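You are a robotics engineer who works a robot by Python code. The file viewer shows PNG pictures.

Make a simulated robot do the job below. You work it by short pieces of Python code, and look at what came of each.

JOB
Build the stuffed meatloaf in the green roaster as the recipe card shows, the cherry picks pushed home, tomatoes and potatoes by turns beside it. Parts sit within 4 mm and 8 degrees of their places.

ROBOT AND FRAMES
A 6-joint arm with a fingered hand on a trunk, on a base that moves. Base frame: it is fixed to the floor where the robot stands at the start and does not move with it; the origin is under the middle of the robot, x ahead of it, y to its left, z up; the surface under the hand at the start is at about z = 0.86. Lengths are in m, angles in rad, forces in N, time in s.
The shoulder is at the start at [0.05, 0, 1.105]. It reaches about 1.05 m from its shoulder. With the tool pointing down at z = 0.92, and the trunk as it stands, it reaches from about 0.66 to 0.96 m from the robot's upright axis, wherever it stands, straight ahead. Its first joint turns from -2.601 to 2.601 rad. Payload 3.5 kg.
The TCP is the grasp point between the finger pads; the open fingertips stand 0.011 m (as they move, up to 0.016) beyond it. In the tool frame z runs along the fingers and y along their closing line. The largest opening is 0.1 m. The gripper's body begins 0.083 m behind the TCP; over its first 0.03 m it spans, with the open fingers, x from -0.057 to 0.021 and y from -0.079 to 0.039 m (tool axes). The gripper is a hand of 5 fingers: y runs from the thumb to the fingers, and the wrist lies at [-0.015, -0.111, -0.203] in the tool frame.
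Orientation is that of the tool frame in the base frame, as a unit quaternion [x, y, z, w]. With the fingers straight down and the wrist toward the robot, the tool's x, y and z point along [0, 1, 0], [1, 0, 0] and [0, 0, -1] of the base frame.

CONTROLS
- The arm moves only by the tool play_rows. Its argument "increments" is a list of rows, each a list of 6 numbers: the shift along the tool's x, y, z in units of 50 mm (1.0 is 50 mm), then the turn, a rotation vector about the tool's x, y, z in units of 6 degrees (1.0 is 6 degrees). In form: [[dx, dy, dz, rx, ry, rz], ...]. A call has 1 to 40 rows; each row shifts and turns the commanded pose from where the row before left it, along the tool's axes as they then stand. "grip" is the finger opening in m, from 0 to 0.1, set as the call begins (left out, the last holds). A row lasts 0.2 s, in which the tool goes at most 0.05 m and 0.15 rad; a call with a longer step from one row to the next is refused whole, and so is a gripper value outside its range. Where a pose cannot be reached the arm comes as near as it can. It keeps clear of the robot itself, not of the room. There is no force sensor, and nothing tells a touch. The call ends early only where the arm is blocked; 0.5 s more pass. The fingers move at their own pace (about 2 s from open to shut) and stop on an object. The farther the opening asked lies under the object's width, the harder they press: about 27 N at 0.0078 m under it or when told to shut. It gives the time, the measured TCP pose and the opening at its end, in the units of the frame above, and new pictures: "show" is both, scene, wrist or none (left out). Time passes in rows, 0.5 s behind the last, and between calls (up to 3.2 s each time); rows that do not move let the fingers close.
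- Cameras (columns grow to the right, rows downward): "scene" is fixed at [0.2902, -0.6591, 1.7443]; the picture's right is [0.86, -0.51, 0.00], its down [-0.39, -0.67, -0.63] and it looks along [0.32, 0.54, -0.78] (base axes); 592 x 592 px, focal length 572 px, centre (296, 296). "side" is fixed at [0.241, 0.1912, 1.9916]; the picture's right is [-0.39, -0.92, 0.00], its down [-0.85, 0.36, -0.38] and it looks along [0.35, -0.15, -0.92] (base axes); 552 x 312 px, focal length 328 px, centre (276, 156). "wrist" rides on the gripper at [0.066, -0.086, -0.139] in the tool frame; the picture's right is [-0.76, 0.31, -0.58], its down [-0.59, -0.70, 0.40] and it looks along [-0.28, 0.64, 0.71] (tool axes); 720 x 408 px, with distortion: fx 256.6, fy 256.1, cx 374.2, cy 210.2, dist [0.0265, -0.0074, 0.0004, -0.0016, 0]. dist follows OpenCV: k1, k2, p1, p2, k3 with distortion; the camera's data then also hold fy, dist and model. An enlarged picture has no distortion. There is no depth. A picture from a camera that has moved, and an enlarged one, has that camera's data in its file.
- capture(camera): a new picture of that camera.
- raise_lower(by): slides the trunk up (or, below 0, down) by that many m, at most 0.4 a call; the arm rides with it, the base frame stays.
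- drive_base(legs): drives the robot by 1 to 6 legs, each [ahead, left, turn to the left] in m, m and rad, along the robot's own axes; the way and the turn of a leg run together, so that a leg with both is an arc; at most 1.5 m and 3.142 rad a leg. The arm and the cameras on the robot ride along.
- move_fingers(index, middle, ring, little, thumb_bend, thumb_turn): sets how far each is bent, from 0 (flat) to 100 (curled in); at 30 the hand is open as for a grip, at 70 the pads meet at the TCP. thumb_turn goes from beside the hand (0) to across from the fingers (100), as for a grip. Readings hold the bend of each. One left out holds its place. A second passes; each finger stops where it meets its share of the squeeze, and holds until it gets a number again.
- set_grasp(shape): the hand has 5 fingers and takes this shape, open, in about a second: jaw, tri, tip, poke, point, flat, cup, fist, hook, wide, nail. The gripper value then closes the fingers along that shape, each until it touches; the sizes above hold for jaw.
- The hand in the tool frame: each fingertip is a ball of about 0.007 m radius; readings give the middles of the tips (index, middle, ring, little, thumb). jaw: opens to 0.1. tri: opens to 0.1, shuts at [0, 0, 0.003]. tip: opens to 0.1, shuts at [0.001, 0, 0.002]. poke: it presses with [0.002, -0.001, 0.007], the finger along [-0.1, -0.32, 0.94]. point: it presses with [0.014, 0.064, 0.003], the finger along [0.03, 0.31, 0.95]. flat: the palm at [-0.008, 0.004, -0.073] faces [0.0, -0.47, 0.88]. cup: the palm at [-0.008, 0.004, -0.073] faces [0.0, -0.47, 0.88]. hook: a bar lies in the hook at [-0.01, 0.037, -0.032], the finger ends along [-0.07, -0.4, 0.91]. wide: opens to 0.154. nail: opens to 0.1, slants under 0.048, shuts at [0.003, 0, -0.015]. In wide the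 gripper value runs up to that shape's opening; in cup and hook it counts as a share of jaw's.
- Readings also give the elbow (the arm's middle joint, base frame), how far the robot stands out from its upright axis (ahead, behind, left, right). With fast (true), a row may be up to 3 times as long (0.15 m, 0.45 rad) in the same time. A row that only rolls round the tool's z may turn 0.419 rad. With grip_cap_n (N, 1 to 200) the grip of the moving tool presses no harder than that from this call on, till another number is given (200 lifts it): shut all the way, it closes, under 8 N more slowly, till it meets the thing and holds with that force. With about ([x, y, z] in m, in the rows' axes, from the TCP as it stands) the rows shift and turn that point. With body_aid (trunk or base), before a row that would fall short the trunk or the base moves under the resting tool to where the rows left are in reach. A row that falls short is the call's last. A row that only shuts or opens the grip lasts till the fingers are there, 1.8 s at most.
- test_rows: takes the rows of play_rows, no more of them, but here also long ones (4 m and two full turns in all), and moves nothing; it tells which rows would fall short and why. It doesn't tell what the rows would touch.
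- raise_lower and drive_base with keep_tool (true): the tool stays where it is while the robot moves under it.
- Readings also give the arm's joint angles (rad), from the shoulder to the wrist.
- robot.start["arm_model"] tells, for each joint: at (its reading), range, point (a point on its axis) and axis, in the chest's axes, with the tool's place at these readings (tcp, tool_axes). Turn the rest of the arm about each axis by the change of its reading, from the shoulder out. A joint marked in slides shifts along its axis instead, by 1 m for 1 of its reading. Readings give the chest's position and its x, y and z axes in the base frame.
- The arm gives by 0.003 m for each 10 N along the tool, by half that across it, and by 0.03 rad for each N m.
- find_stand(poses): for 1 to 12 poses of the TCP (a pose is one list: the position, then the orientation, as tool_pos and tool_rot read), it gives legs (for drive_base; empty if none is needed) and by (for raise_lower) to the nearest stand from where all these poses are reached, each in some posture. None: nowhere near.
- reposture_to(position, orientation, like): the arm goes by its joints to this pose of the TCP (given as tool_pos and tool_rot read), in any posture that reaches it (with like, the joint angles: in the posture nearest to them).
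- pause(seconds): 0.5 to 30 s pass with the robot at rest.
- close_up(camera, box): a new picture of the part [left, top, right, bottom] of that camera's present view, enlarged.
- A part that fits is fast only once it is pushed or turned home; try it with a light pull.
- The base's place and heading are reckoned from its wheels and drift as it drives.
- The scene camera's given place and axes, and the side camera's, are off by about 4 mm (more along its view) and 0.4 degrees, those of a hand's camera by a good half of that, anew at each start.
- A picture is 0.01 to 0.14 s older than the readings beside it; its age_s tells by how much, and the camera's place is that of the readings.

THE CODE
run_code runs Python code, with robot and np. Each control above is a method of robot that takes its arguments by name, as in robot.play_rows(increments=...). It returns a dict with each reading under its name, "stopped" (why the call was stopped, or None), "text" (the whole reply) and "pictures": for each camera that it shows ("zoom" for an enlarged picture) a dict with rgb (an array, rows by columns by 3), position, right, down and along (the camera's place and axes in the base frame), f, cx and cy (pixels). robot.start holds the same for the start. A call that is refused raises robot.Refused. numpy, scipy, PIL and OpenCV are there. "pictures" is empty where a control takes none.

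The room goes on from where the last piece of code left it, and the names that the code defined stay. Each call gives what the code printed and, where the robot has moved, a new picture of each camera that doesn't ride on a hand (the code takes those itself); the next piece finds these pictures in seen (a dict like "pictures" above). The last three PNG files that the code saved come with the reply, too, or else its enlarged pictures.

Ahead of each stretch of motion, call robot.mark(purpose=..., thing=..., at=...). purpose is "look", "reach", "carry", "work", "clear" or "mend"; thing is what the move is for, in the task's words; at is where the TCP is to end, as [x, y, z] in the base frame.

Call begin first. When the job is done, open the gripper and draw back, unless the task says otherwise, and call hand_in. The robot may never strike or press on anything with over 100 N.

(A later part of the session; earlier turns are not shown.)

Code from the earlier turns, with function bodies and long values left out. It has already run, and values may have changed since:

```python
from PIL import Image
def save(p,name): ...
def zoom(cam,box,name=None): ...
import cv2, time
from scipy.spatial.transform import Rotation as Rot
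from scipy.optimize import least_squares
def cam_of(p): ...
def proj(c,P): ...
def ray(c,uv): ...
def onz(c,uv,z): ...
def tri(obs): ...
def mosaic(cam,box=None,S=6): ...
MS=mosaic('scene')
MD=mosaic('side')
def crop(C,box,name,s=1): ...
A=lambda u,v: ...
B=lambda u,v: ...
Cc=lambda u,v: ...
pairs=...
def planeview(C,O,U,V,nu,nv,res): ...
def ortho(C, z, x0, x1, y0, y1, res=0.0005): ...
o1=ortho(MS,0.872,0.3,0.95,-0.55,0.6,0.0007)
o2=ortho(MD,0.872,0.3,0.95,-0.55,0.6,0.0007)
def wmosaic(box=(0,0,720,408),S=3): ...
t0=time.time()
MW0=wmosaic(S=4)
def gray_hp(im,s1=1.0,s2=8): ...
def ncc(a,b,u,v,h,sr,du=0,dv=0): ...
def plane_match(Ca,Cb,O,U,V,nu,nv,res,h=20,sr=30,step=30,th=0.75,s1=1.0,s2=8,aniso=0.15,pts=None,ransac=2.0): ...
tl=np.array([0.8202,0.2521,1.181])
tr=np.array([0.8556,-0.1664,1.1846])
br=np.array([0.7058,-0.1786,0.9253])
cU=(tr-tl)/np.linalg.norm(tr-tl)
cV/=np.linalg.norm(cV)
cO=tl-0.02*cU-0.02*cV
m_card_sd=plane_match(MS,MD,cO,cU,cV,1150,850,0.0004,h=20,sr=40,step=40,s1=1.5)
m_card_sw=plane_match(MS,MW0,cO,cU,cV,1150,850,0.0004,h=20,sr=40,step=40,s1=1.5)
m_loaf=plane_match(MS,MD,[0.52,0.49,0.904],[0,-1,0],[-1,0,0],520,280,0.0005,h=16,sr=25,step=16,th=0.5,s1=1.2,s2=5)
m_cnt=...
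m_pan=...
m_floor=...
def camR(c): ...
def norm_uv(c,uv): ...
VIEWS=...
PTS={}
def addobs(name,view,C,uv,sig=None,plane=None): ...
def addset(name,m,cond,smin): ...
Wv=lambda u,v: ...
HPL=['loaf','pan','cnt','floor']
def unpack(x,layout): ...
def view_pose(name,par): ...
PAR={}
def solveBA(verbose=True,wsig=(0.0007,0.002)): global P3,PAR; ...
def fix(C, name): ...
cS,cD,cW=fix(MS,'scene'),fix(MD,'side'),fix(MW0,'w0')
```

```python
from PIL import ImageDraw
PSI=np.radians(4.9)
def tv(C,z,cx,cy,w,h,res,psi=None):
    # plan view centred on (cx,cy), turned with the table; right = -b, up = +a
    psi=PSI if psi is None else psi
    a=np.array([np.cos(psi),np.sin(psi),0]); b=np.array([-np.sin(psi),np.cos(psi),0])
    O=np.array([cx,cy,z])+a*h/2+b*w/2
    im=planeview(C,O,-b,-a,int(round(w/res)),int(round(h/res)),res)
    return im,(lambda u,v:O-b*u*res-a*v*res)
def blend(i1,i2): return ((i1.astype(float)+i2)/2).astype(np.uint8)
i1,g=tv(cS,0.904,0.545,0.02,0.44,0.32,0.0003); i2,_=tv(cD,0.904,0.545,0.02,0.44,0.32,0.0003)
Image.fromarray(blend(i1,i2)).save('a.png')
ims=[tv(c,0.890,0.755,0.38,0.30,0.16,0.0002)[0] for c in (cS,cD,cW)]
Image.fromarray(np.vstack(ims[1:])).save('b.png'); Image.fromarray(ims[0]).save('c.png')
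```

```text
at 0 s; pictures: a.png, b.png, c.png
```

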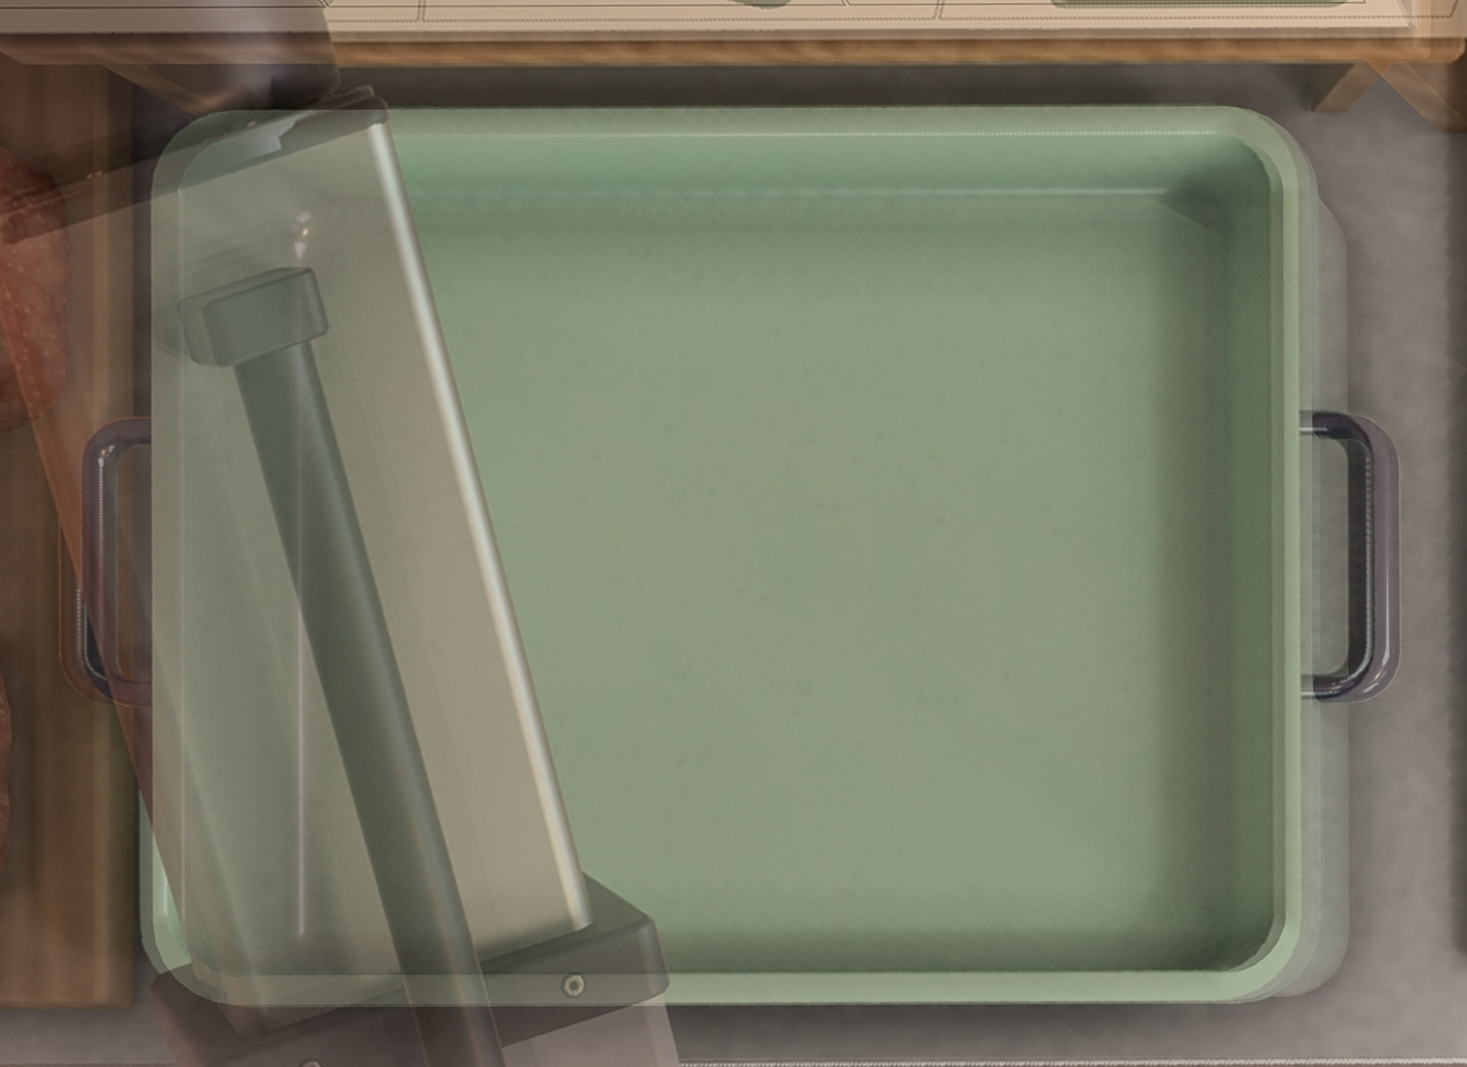

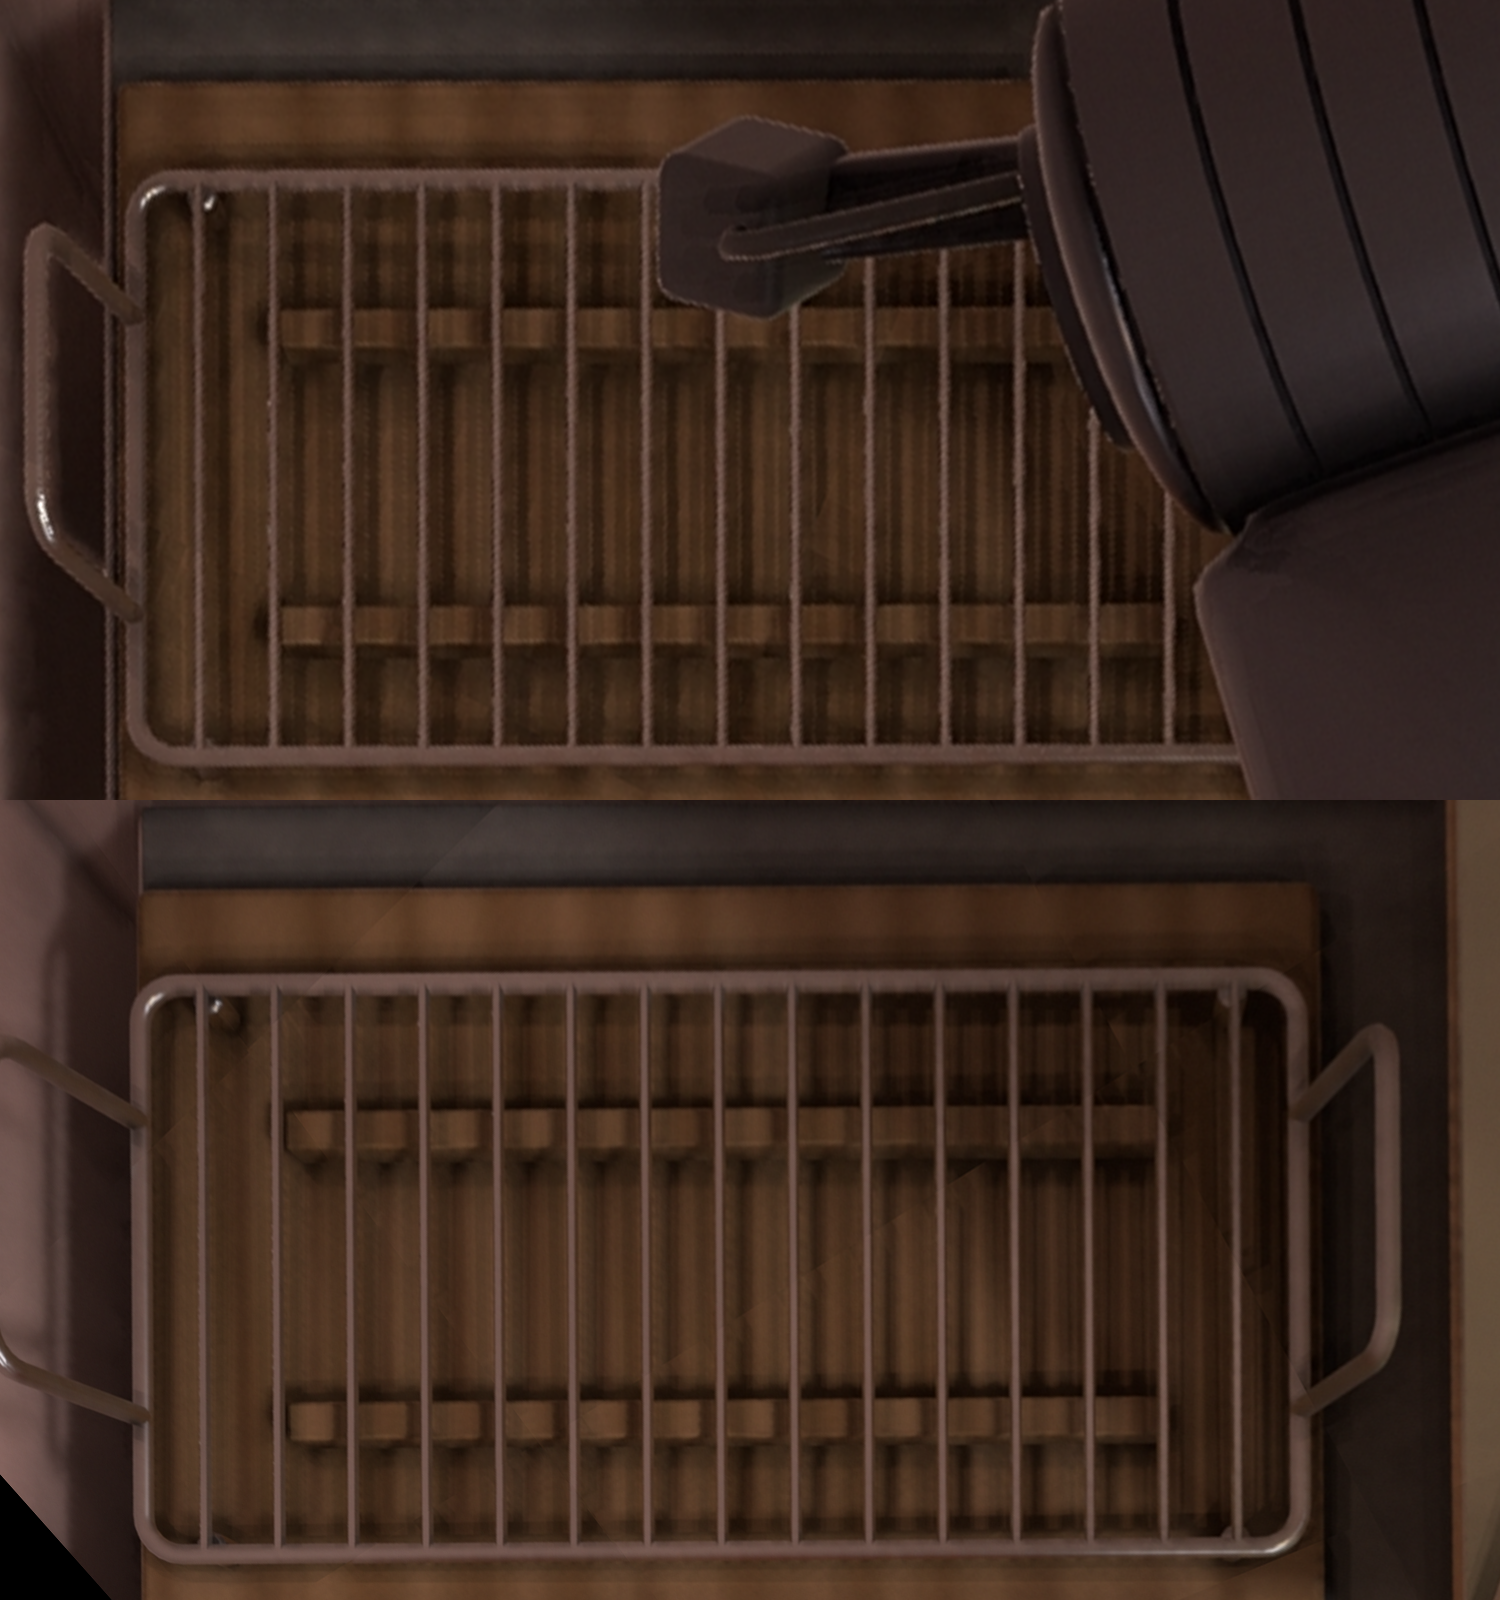

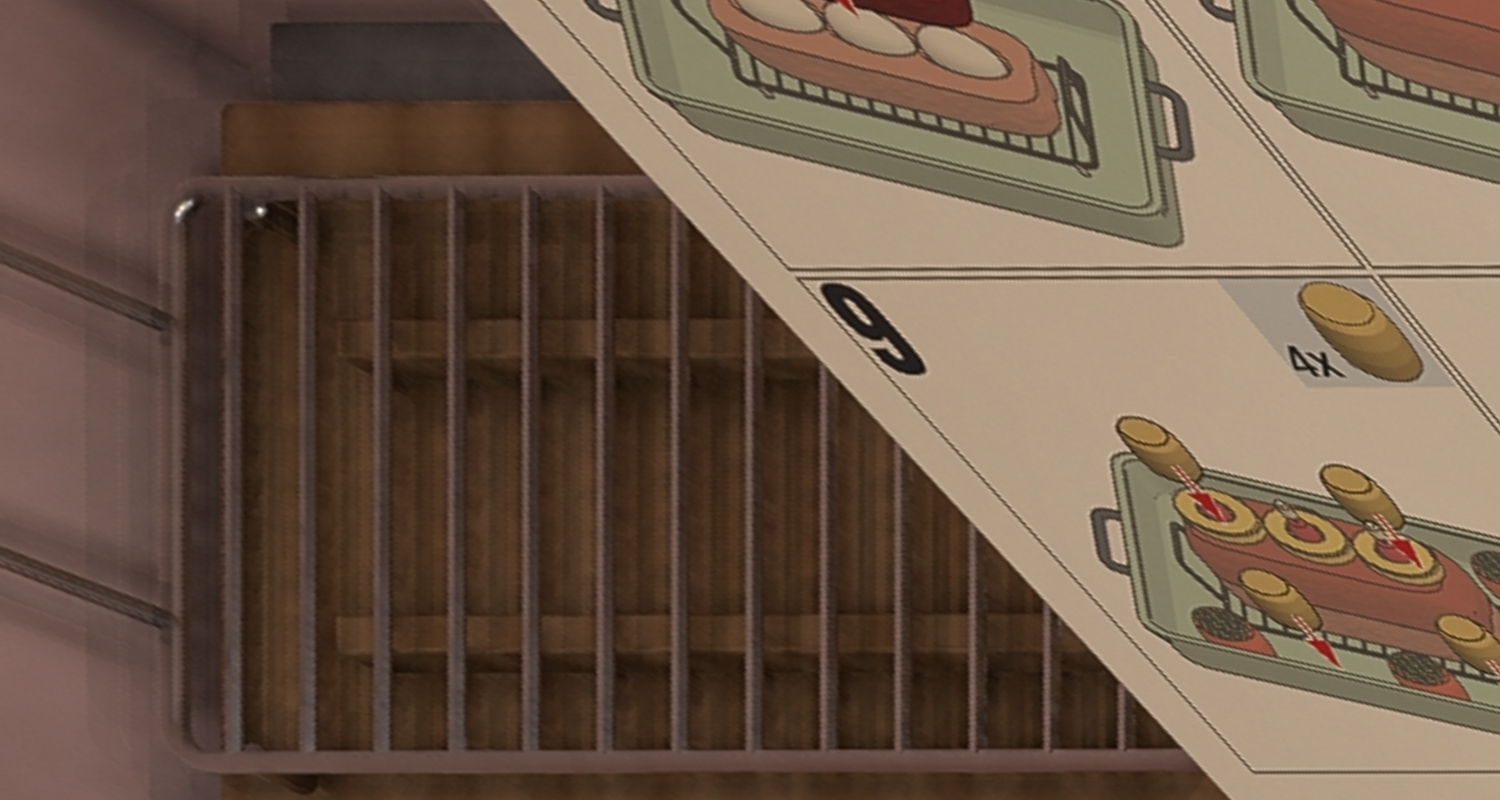

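```python
PSI=np.radians(5.15)
ea=np.array([np.cos(PSI),np.sin(PSI),0]); eb=np.array([-np.sin(PSI),np.cos(PSI),0]); ez=np.array([0,0,1.])
def ab(P): P=np.array(P); return np.array([P[...,0]*ea[0]+P[...,1]*ea[1],P[...,0]*eb[0]+P[...,1]*eb[1]]+([P[...,2]] if P.shape[-1]==3 else [])).T
def W(a,b,z): return a*ea+b*eb+z*ez
def tva(C,z,a,b,w,h,res,grid=0.01):
    P=W(a,b,z); im,_=tv(C,z,P[0],P[1],w,h,res)
    if grid:
        I=Image.fromarray(im); d=ImageDraw.Draw(I)
        for k in range(int(np.ceil((b-w/2)/grid)),int(np.floor((b+w/2)/grid))+1):
            u=(b+w/2-k*grid)/res; d.line([u,0,u,8],fill=(255,255,0)); 
            if k%2==0 or grid/res>40: d.text((u-9,9),'%d'%round(k*grid*1000),fill=(255,255,0))
        for k in range(int(np.ceil((a-h/2)/grid)),int(np.floor((a+h/2)/grid))+1):
            v=(a+h/2-k*grid)/res; d.line([0,v,8,v],fill=(255,255,0)); d.text((10,v-5),'%d'%round(k*grid*1000),fill=(255,255,0))
        im=np.array(I)
    return im
def sample(C,P):
    q=(proj(C,P)-0.5).astype(np.float32)
    return cv2.remap(np.asarray(C['rgb']).astype(np.float32),q[:,0].reshape(1,-1),q[:,1].reshape(1,-1),cv2.INTER_LINEAR)[0]
from scipy.signal import find_peaks
from scipy.ndimage import gaussian_filter1d
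def edges(C,z,axis,c0,c1,o0,o1,n=4):
    t=np.arange(c0,c1,0.0001); prof=0
    os_=np.linspace(o0,o1,40)
    for o in os_:
        P=np.array([W(x,o,z) if axis=='a' else W(o,x,z) for x in t]); prof=prof+sample(C,P)/40
    g=np.linalg.norm(gaussian_filter1d(prof,2,axis=0,order=1),axis=1); pk,_=find_peaks(g); pk=sorted(sorted(pk,key=lambda i:-g[i])[:n])
    return [(round(t[i]*1000,1),round(float(g[i]),1)) for i in pk]
print(ab([0.545,0.02]))
for nm,C in (('S',cS),('D',cD)):
    for o in ((-0.16,-0.13),(-0.06,-0.03),(0.07,0.10)):
        print(nm,'far',o,edges(C,0.9,'a',0.66,0.69,*o,3),'near',edges(C,0.9,'a',0.39,0.425,*o,3))
    for o in ((0.43,0.46),(0.61,0.64)):
        print(nm,'left',o,edges(C,0.9,'b',0.125,0.16,*o,3),'right',edges(C,0.9,'b',-0.215,-0.18,*o,3))
i1=tva(cS,0.908,0.48,0.32,0.26,0.13,0.0002); i2=tva(cD,0.908,0.48,0.32,0.26,0.13,0.0002)
Image.fromarray(np.vstack([i1,i2])).save('a.png')
i1=tva(cS,0.914,0.633,0.31,0.26,0.13,0.0002); i2=tva(cD,0.914,0.633,0.31,0.26,0.13,0.0002)
Image.fromarray(np.vstack([i1,i2])).save('b.png')
Image.fromarray(np.vstack([tva(c,0.884,0.775,0.315,0.30,0.15,0.0002) for c in (cD,cW)])).save('c.png')
```

```text
[ 0.54459517 -0.02900183]
S far (-0.16, -0.13) [(np.float64(674.2), 20.9), (np.float64(680.3), 1.7), (np.float64(688.2), 6.9)] near [(np.float64(403.7), 18.9), (np.float64(404.6), 8.5), (np.float64(413.4), 10.2)]
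S far (-0.06, -0.03) [(np.float64(674.2), 18.4), (np.float64(680.7), 1.5), (np.float64(688.3), 6.8)] near [(np.float64(403.8), 18.7), (np.float64(404.7), 7.1), (np.float64(413.4), 9.7)]
S far (0.07, 0.1) [(np.float64(666.2), 1.6), (np.float64(674.3), 18.3), (np.float64(688.3), 7.3)] near [(np.float64(403.8), 13.7), (np.float64(404.7), 7.9), (np.float64(413.5), 11.6)]
S left (0.43, 0.46) [(np.float64(140.0), 7.3), (np.float64(140.7), 6.8), (np.float64(149.6), 17.7)] right [(np.float64(-211.0), 7.8), (np.float64(-202.5), 5.7), (np.float64(-191.8), 13.5)]
S left (0.61, 0.64) [(np.float64(140.6), 2.9), (np.float64(149.2), 17.5), (np.float64(154.7), 4.7)] right [(np.float64(-211.2), 4.4), (np.float64(-202.7), 4.8), (np.float64(-192.0), 13.2)]
D far (-0.16, -0.13) [(np.float64(665.2), 7.6), (np.float64(674.4), 11.9), (np.float64(686.4), 8.4)] near [(np.float64(404.2), 13.7), (np.float64(413.4), 12.5), (np.float64(414.6), 1.5)]
D far (-0.06, -0.03) [(np.float64(665.2), 7.6), (np.float64(674.4), 10.2), (np.float64(686.5), 10.2)] near [(np.float64(404.2), 14.5), (np.float64(405.5), 1.1), (np.float64(413.4), 8.4)]
D far (0.07, 0.1) [(np.float64(669.4), 3.7), (np.float64(674.5), 2.2), (np.float64(686.5), 5.4)] near [(np.float64(411.1), 1.2), (np.float64(412.1), 1.3), (np.float64(413.0), 1.2)]
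D left (0.43, 0.46) [(np.float64(141.2), 5.7), (np.float64(142.4), 1.2), (np.float64(149.5), 18.0)] right [(np.float64(-200.3), 7.2), (np.float64(-199.1), 1.7), (np.float64(-191.9), 8.4)]
D left (0.61, 0.64) [(np.float64(129.4), 0.6), (np.float64(137.2), 0.7), (np.float64(146.9), 0.3)] right [(np.float64(-200.3), 7.2), (np.float64(-199.0), 1.3), (np.float64(-191.9), 7.0)]
at 0 s; pictures: a.png, b.png, c.png
```

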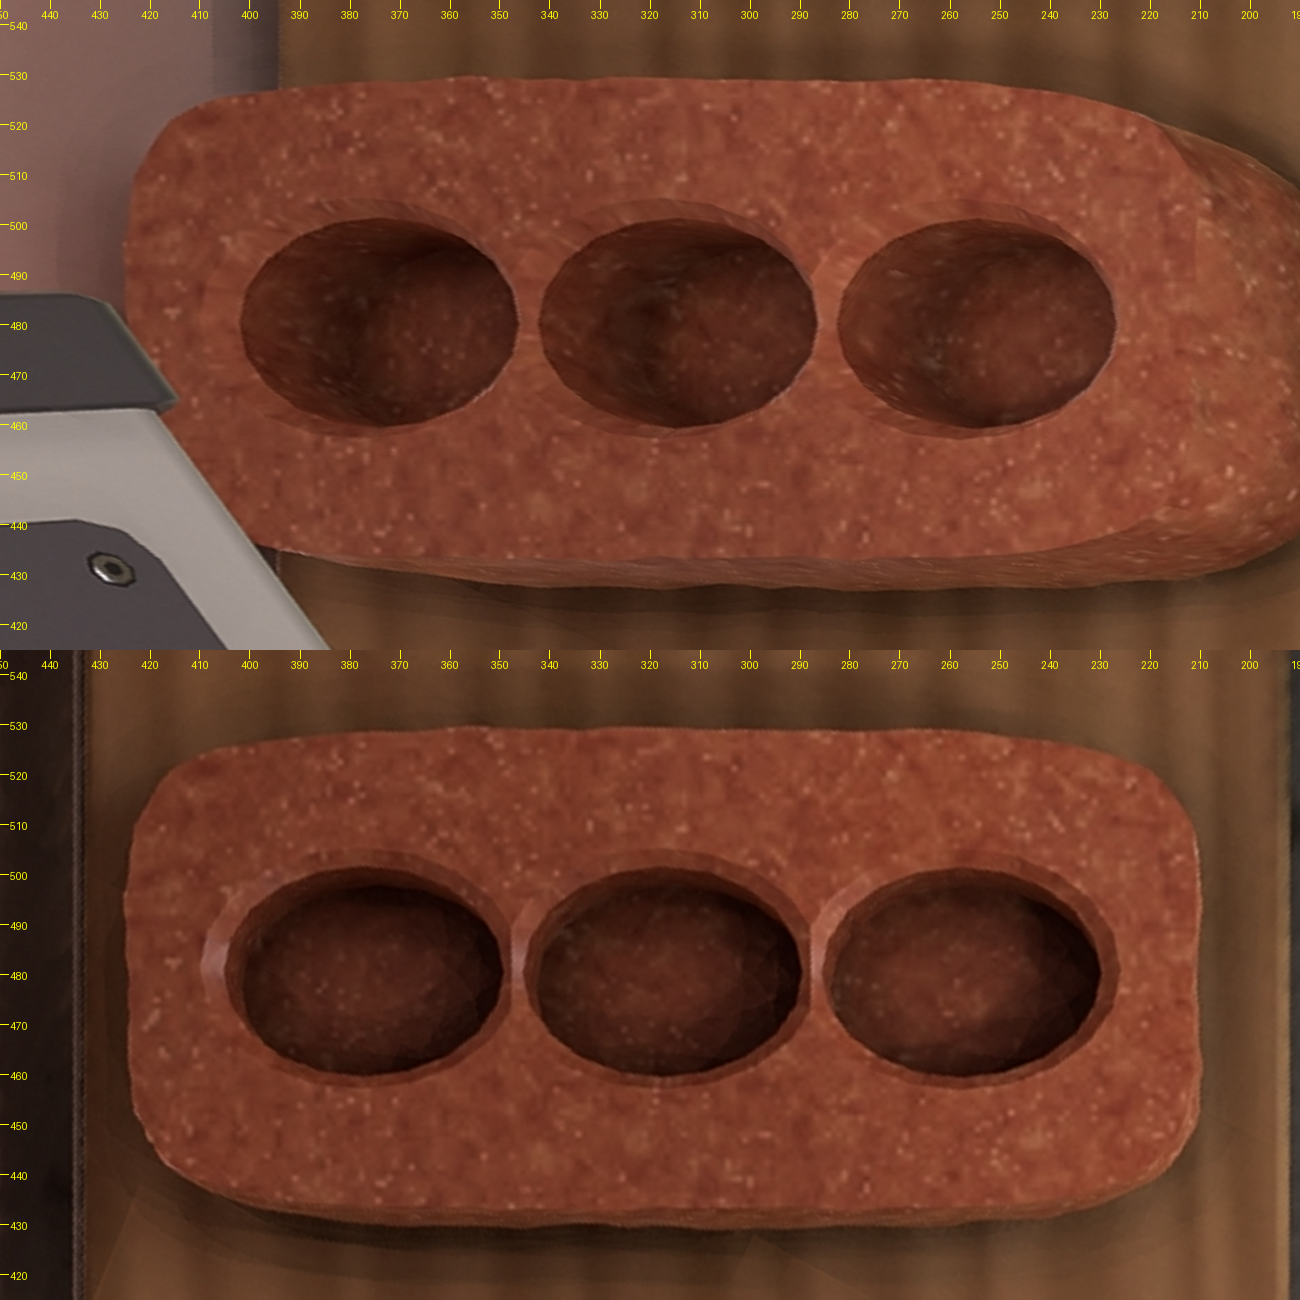

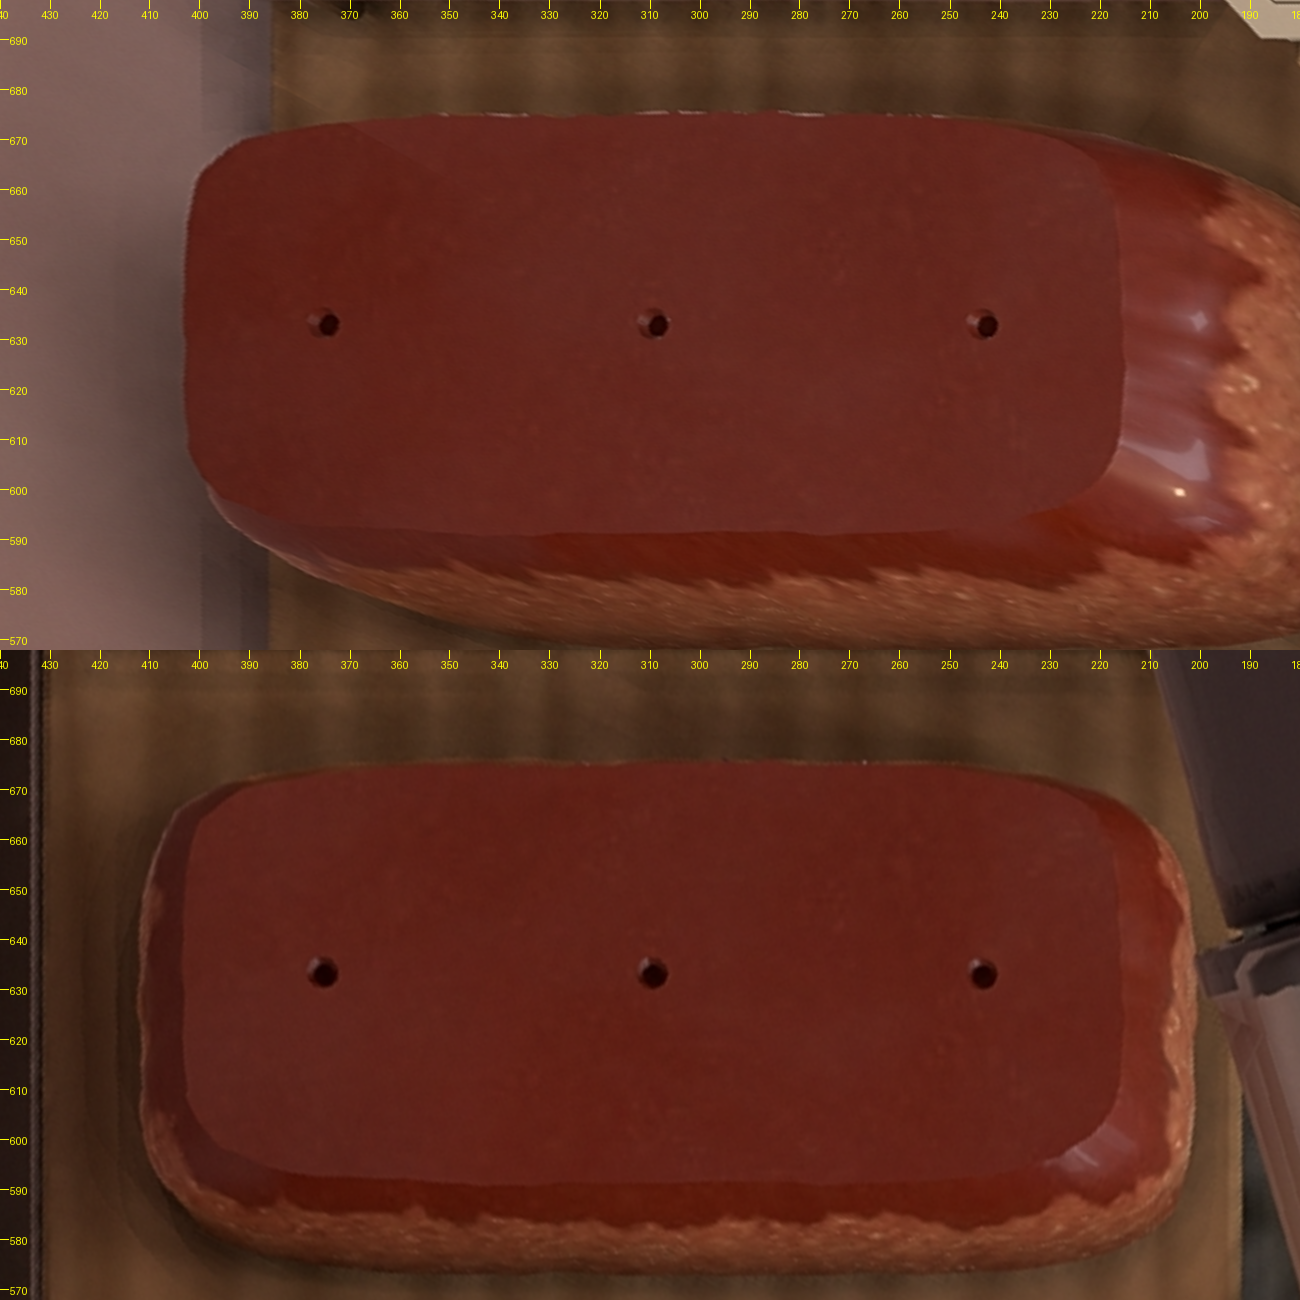

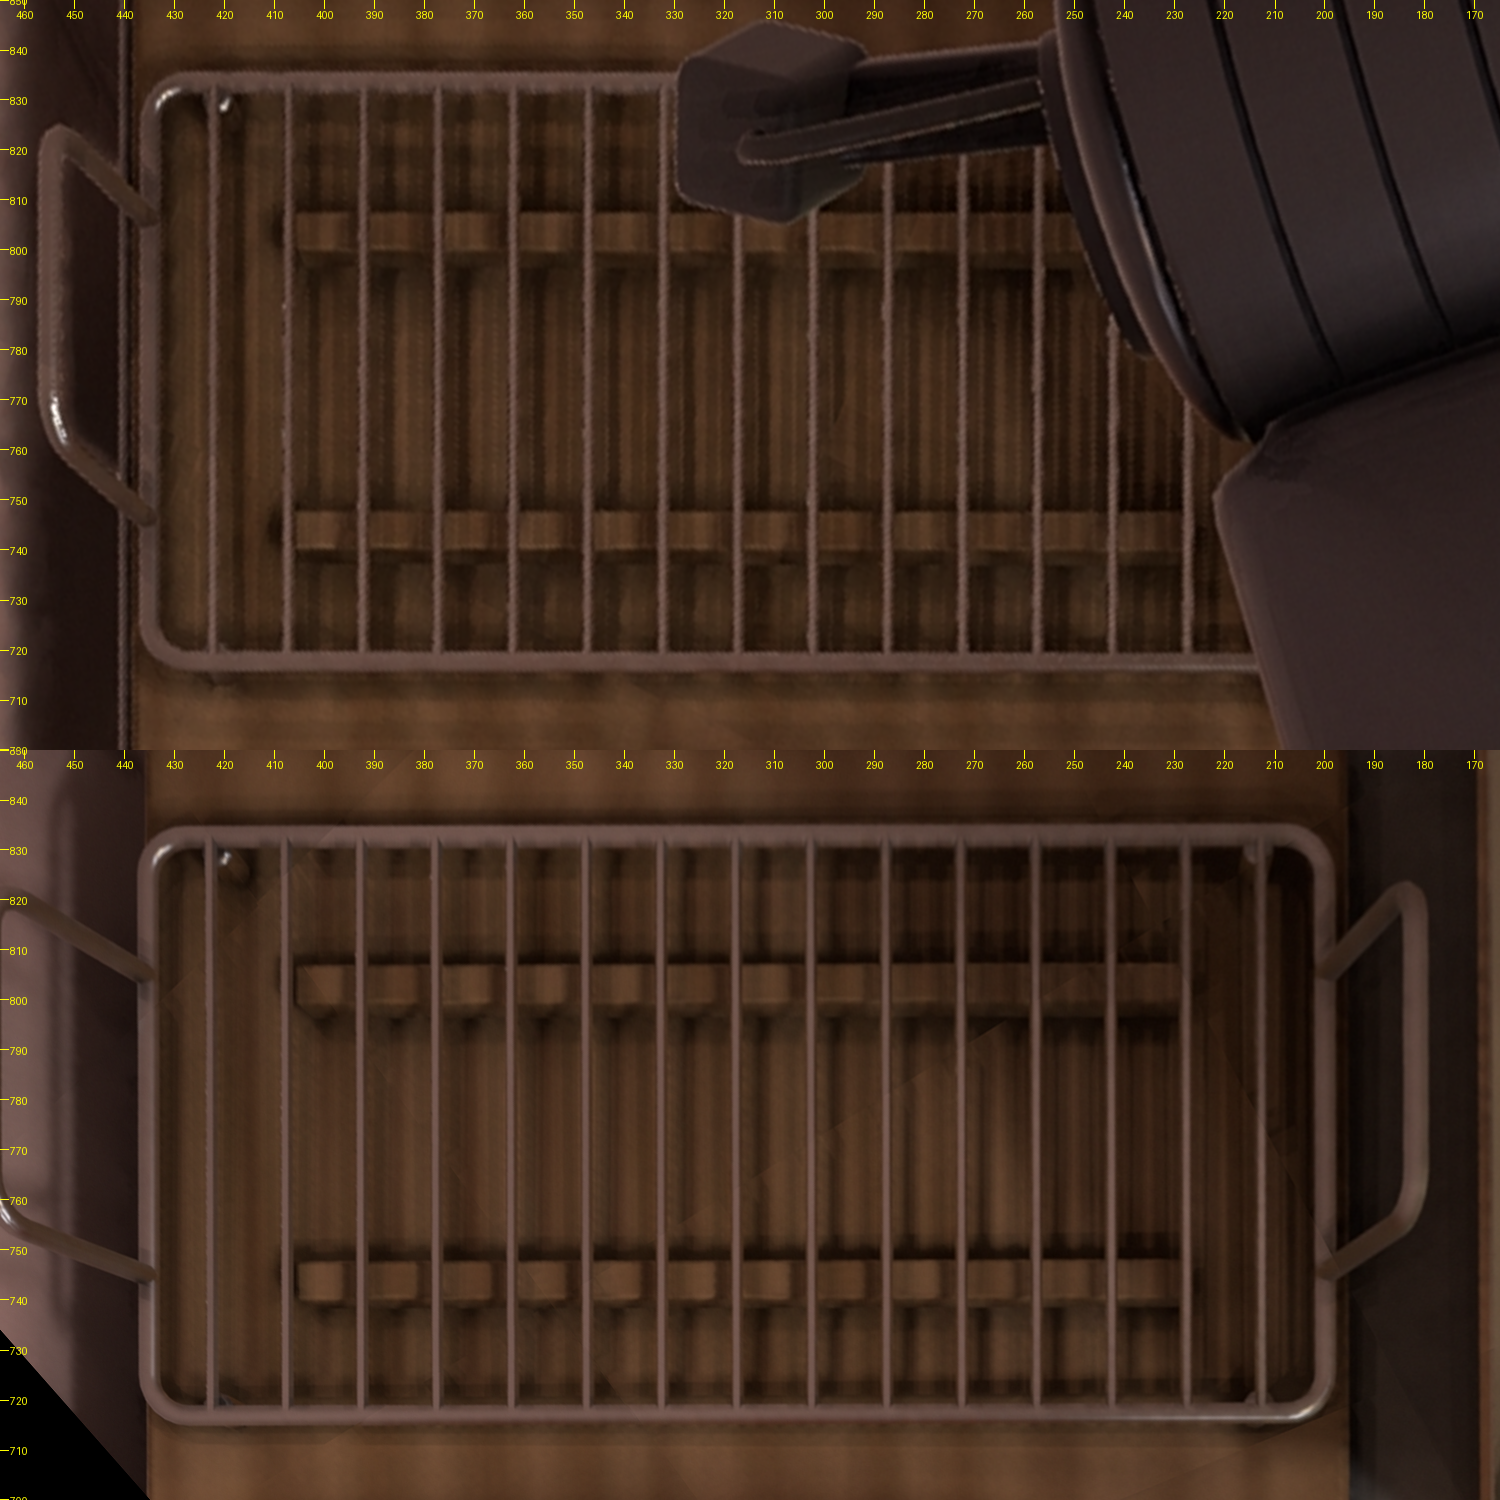

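```python
RC=np.array([0.5393,-0.0254])
def two(z,a,b,w,h,res,cams=None,ax=1):
    ims=[tva(c,z,a,b,w,h,res) for c in (cams or (cS,cD))]
    return Image.fromarray(np.concatenate(ims,ax))
two(0.883,0.575,-0.39,0.24,0.17,0.0002,ax=0).save('a.png')
two(0.908,0.74,-0.40,0.24,0.30,0.00028).save('b.png')
crop(MS,[1600,2430,2100,3050],'c.png',2.5)
```

```text
at 0 s; pictures: a.png, b.png, c.png
```

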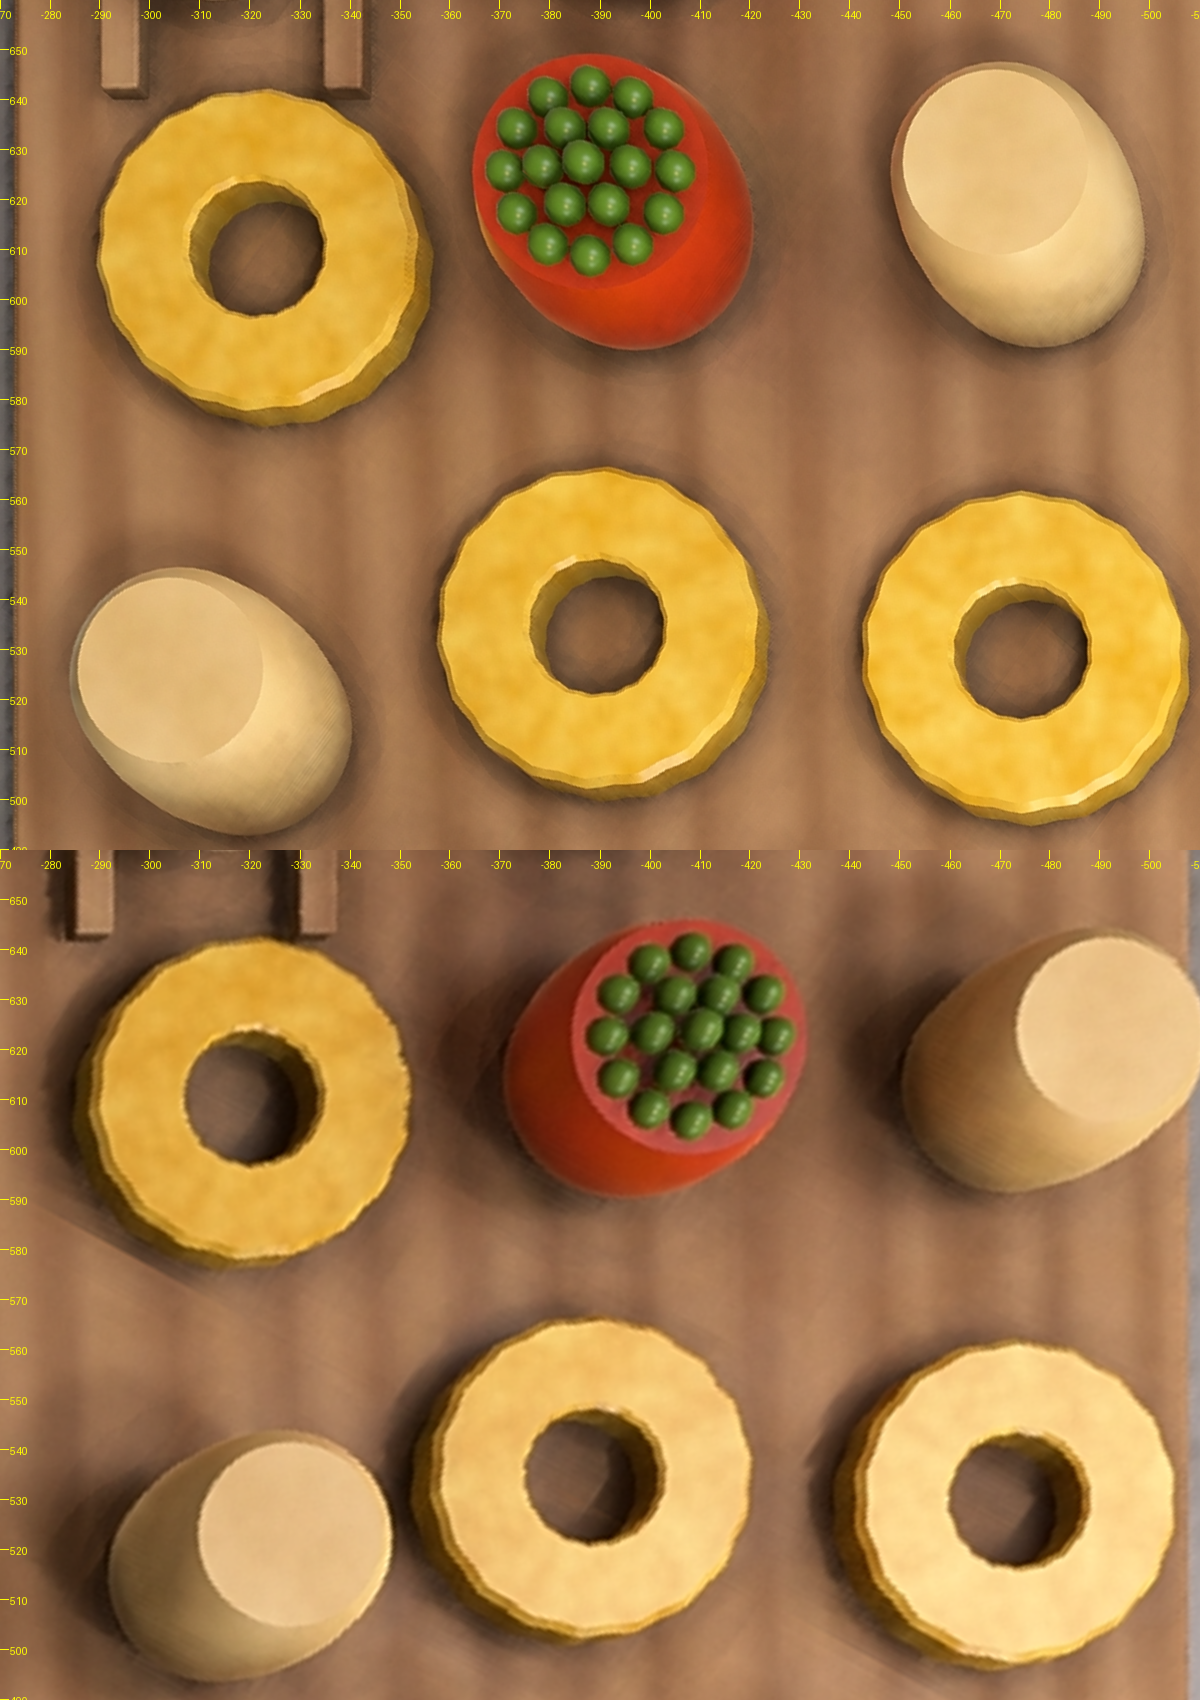

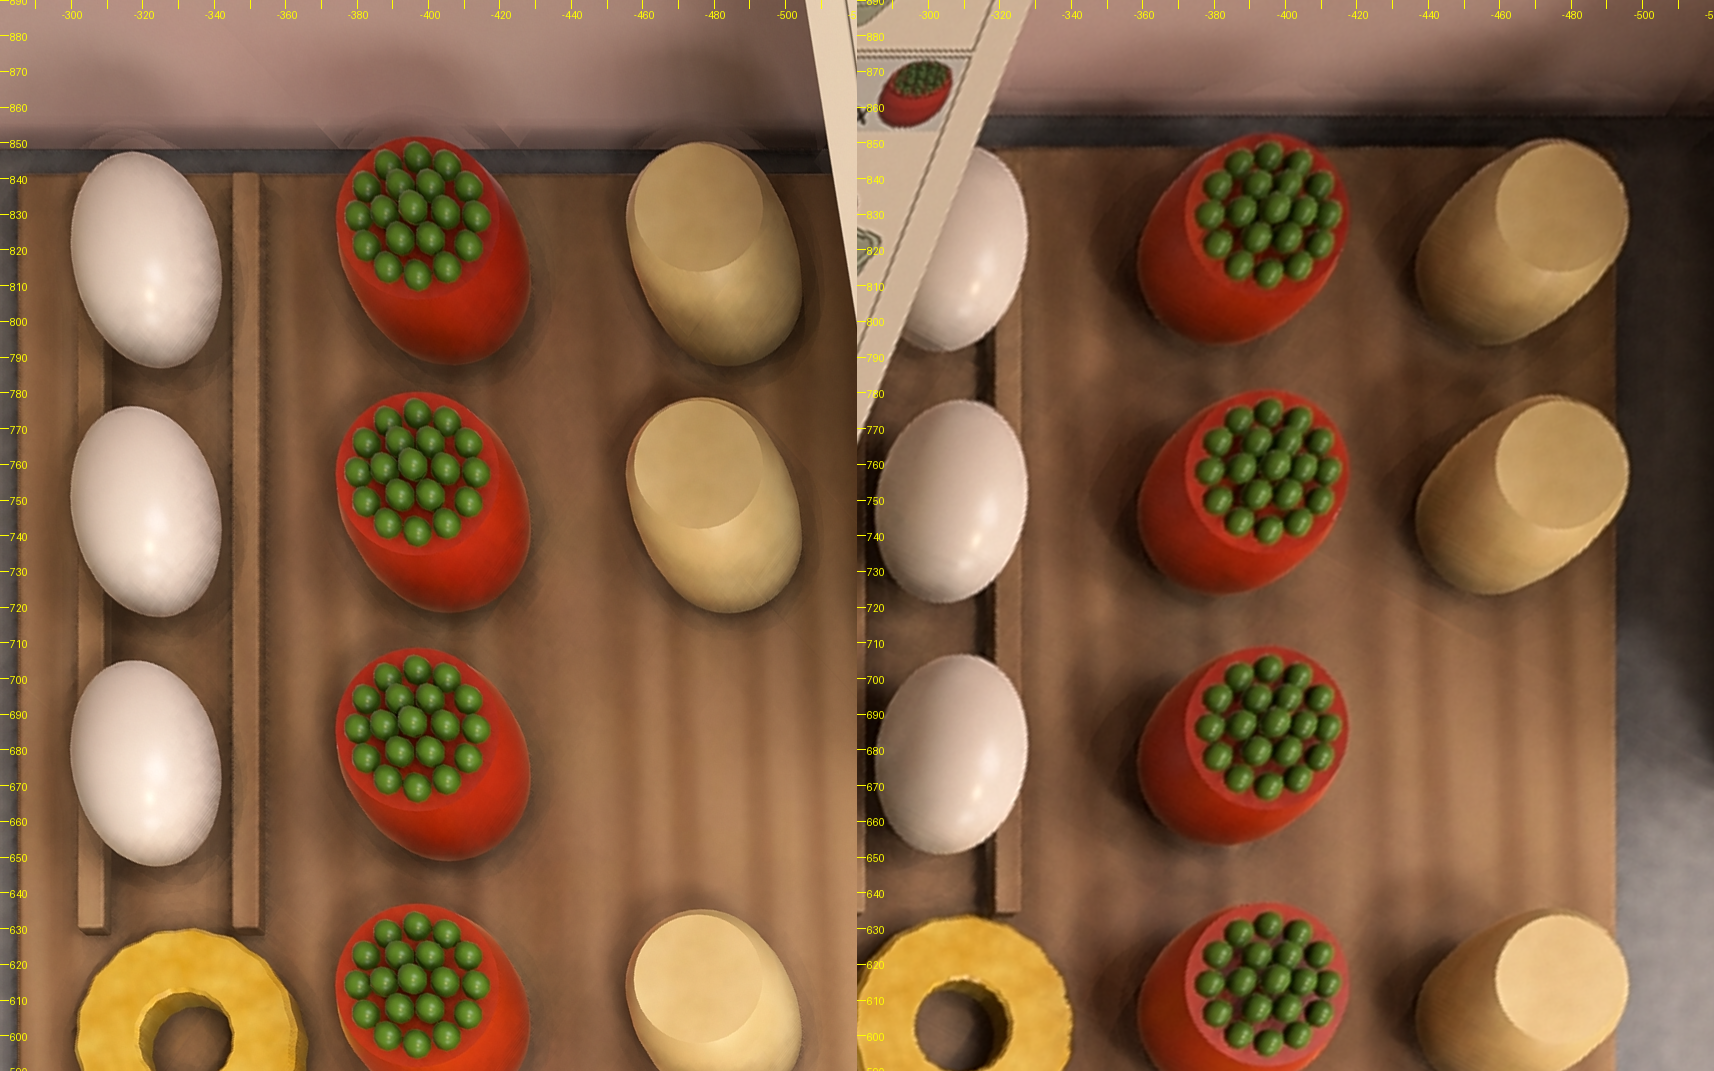

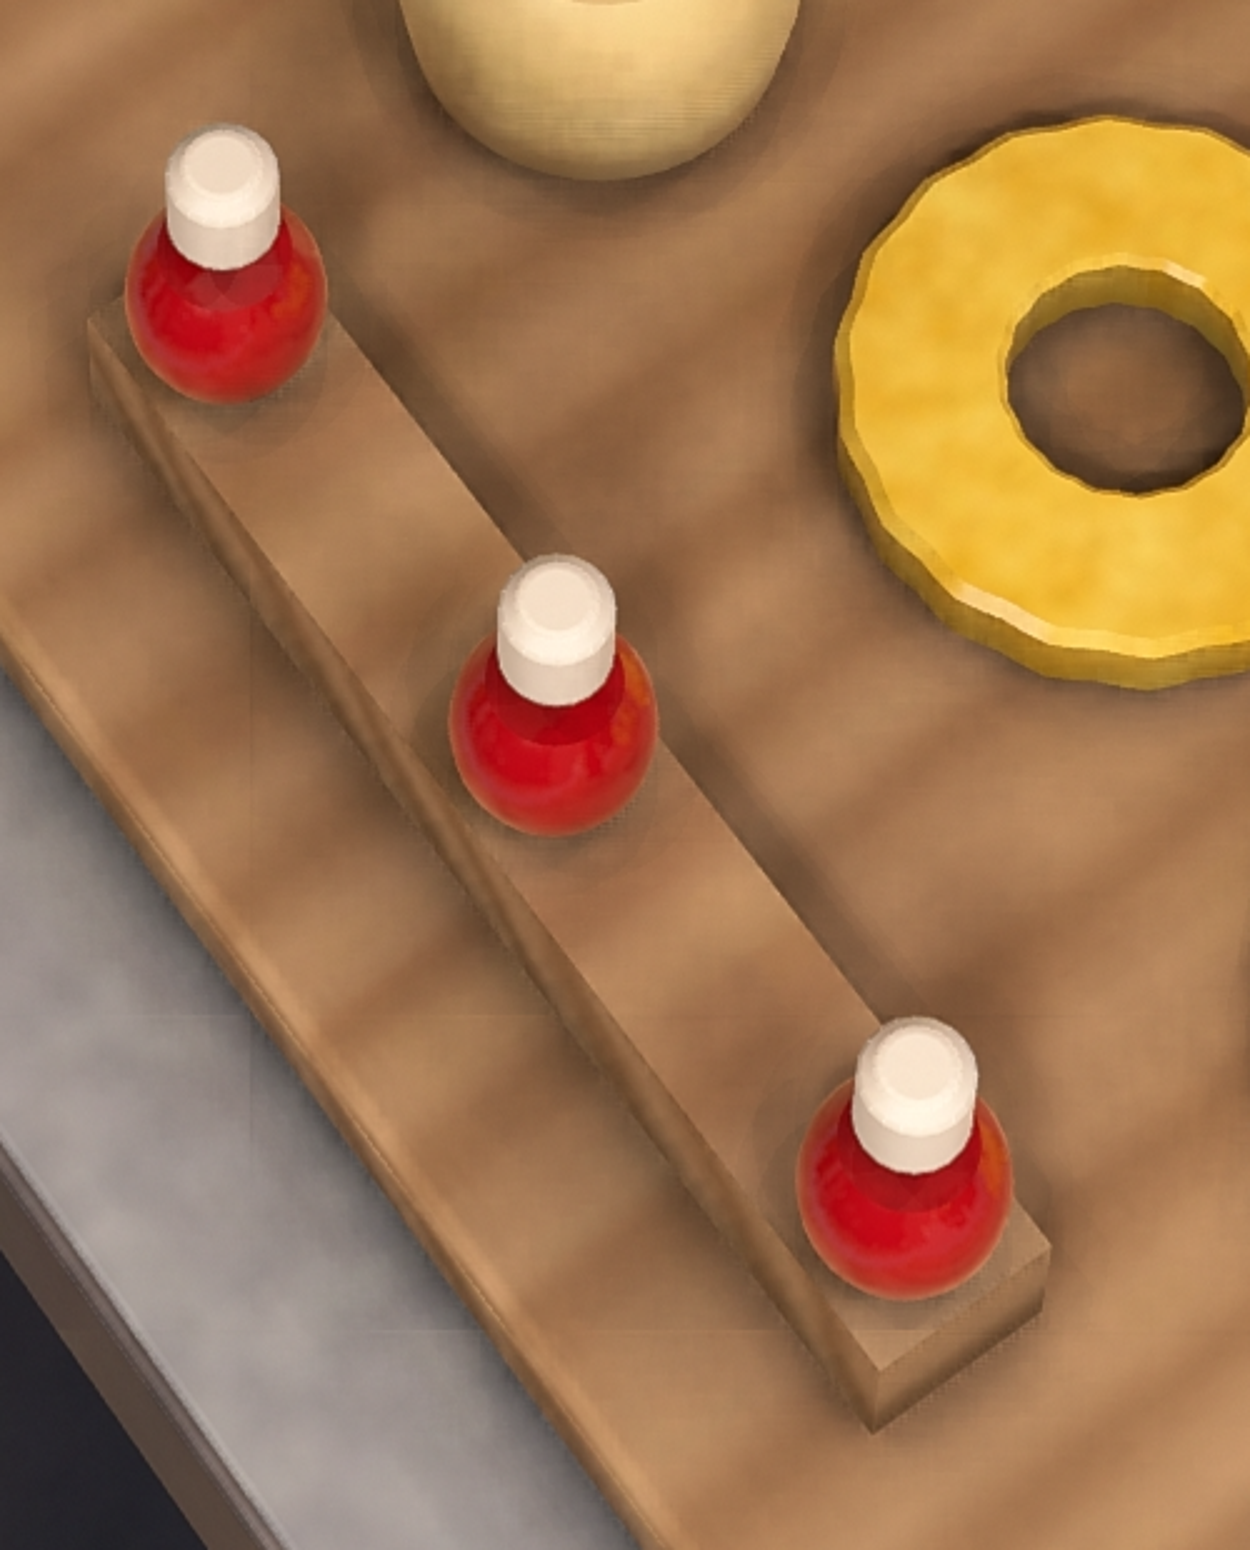

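```python
Image.fromarray(MD['rgb']).resize((1656,936),Image.LANCZOS).save('a.png')
Image.fromarray(MS['rgb']).resize((1184,1184),Image.LANCZOS).save('b.png')
crop(MS,[700,0,1800,800],'c.png',1.3)
```

```text
at 0 s; pictures: a.png, b.png, c.png
```

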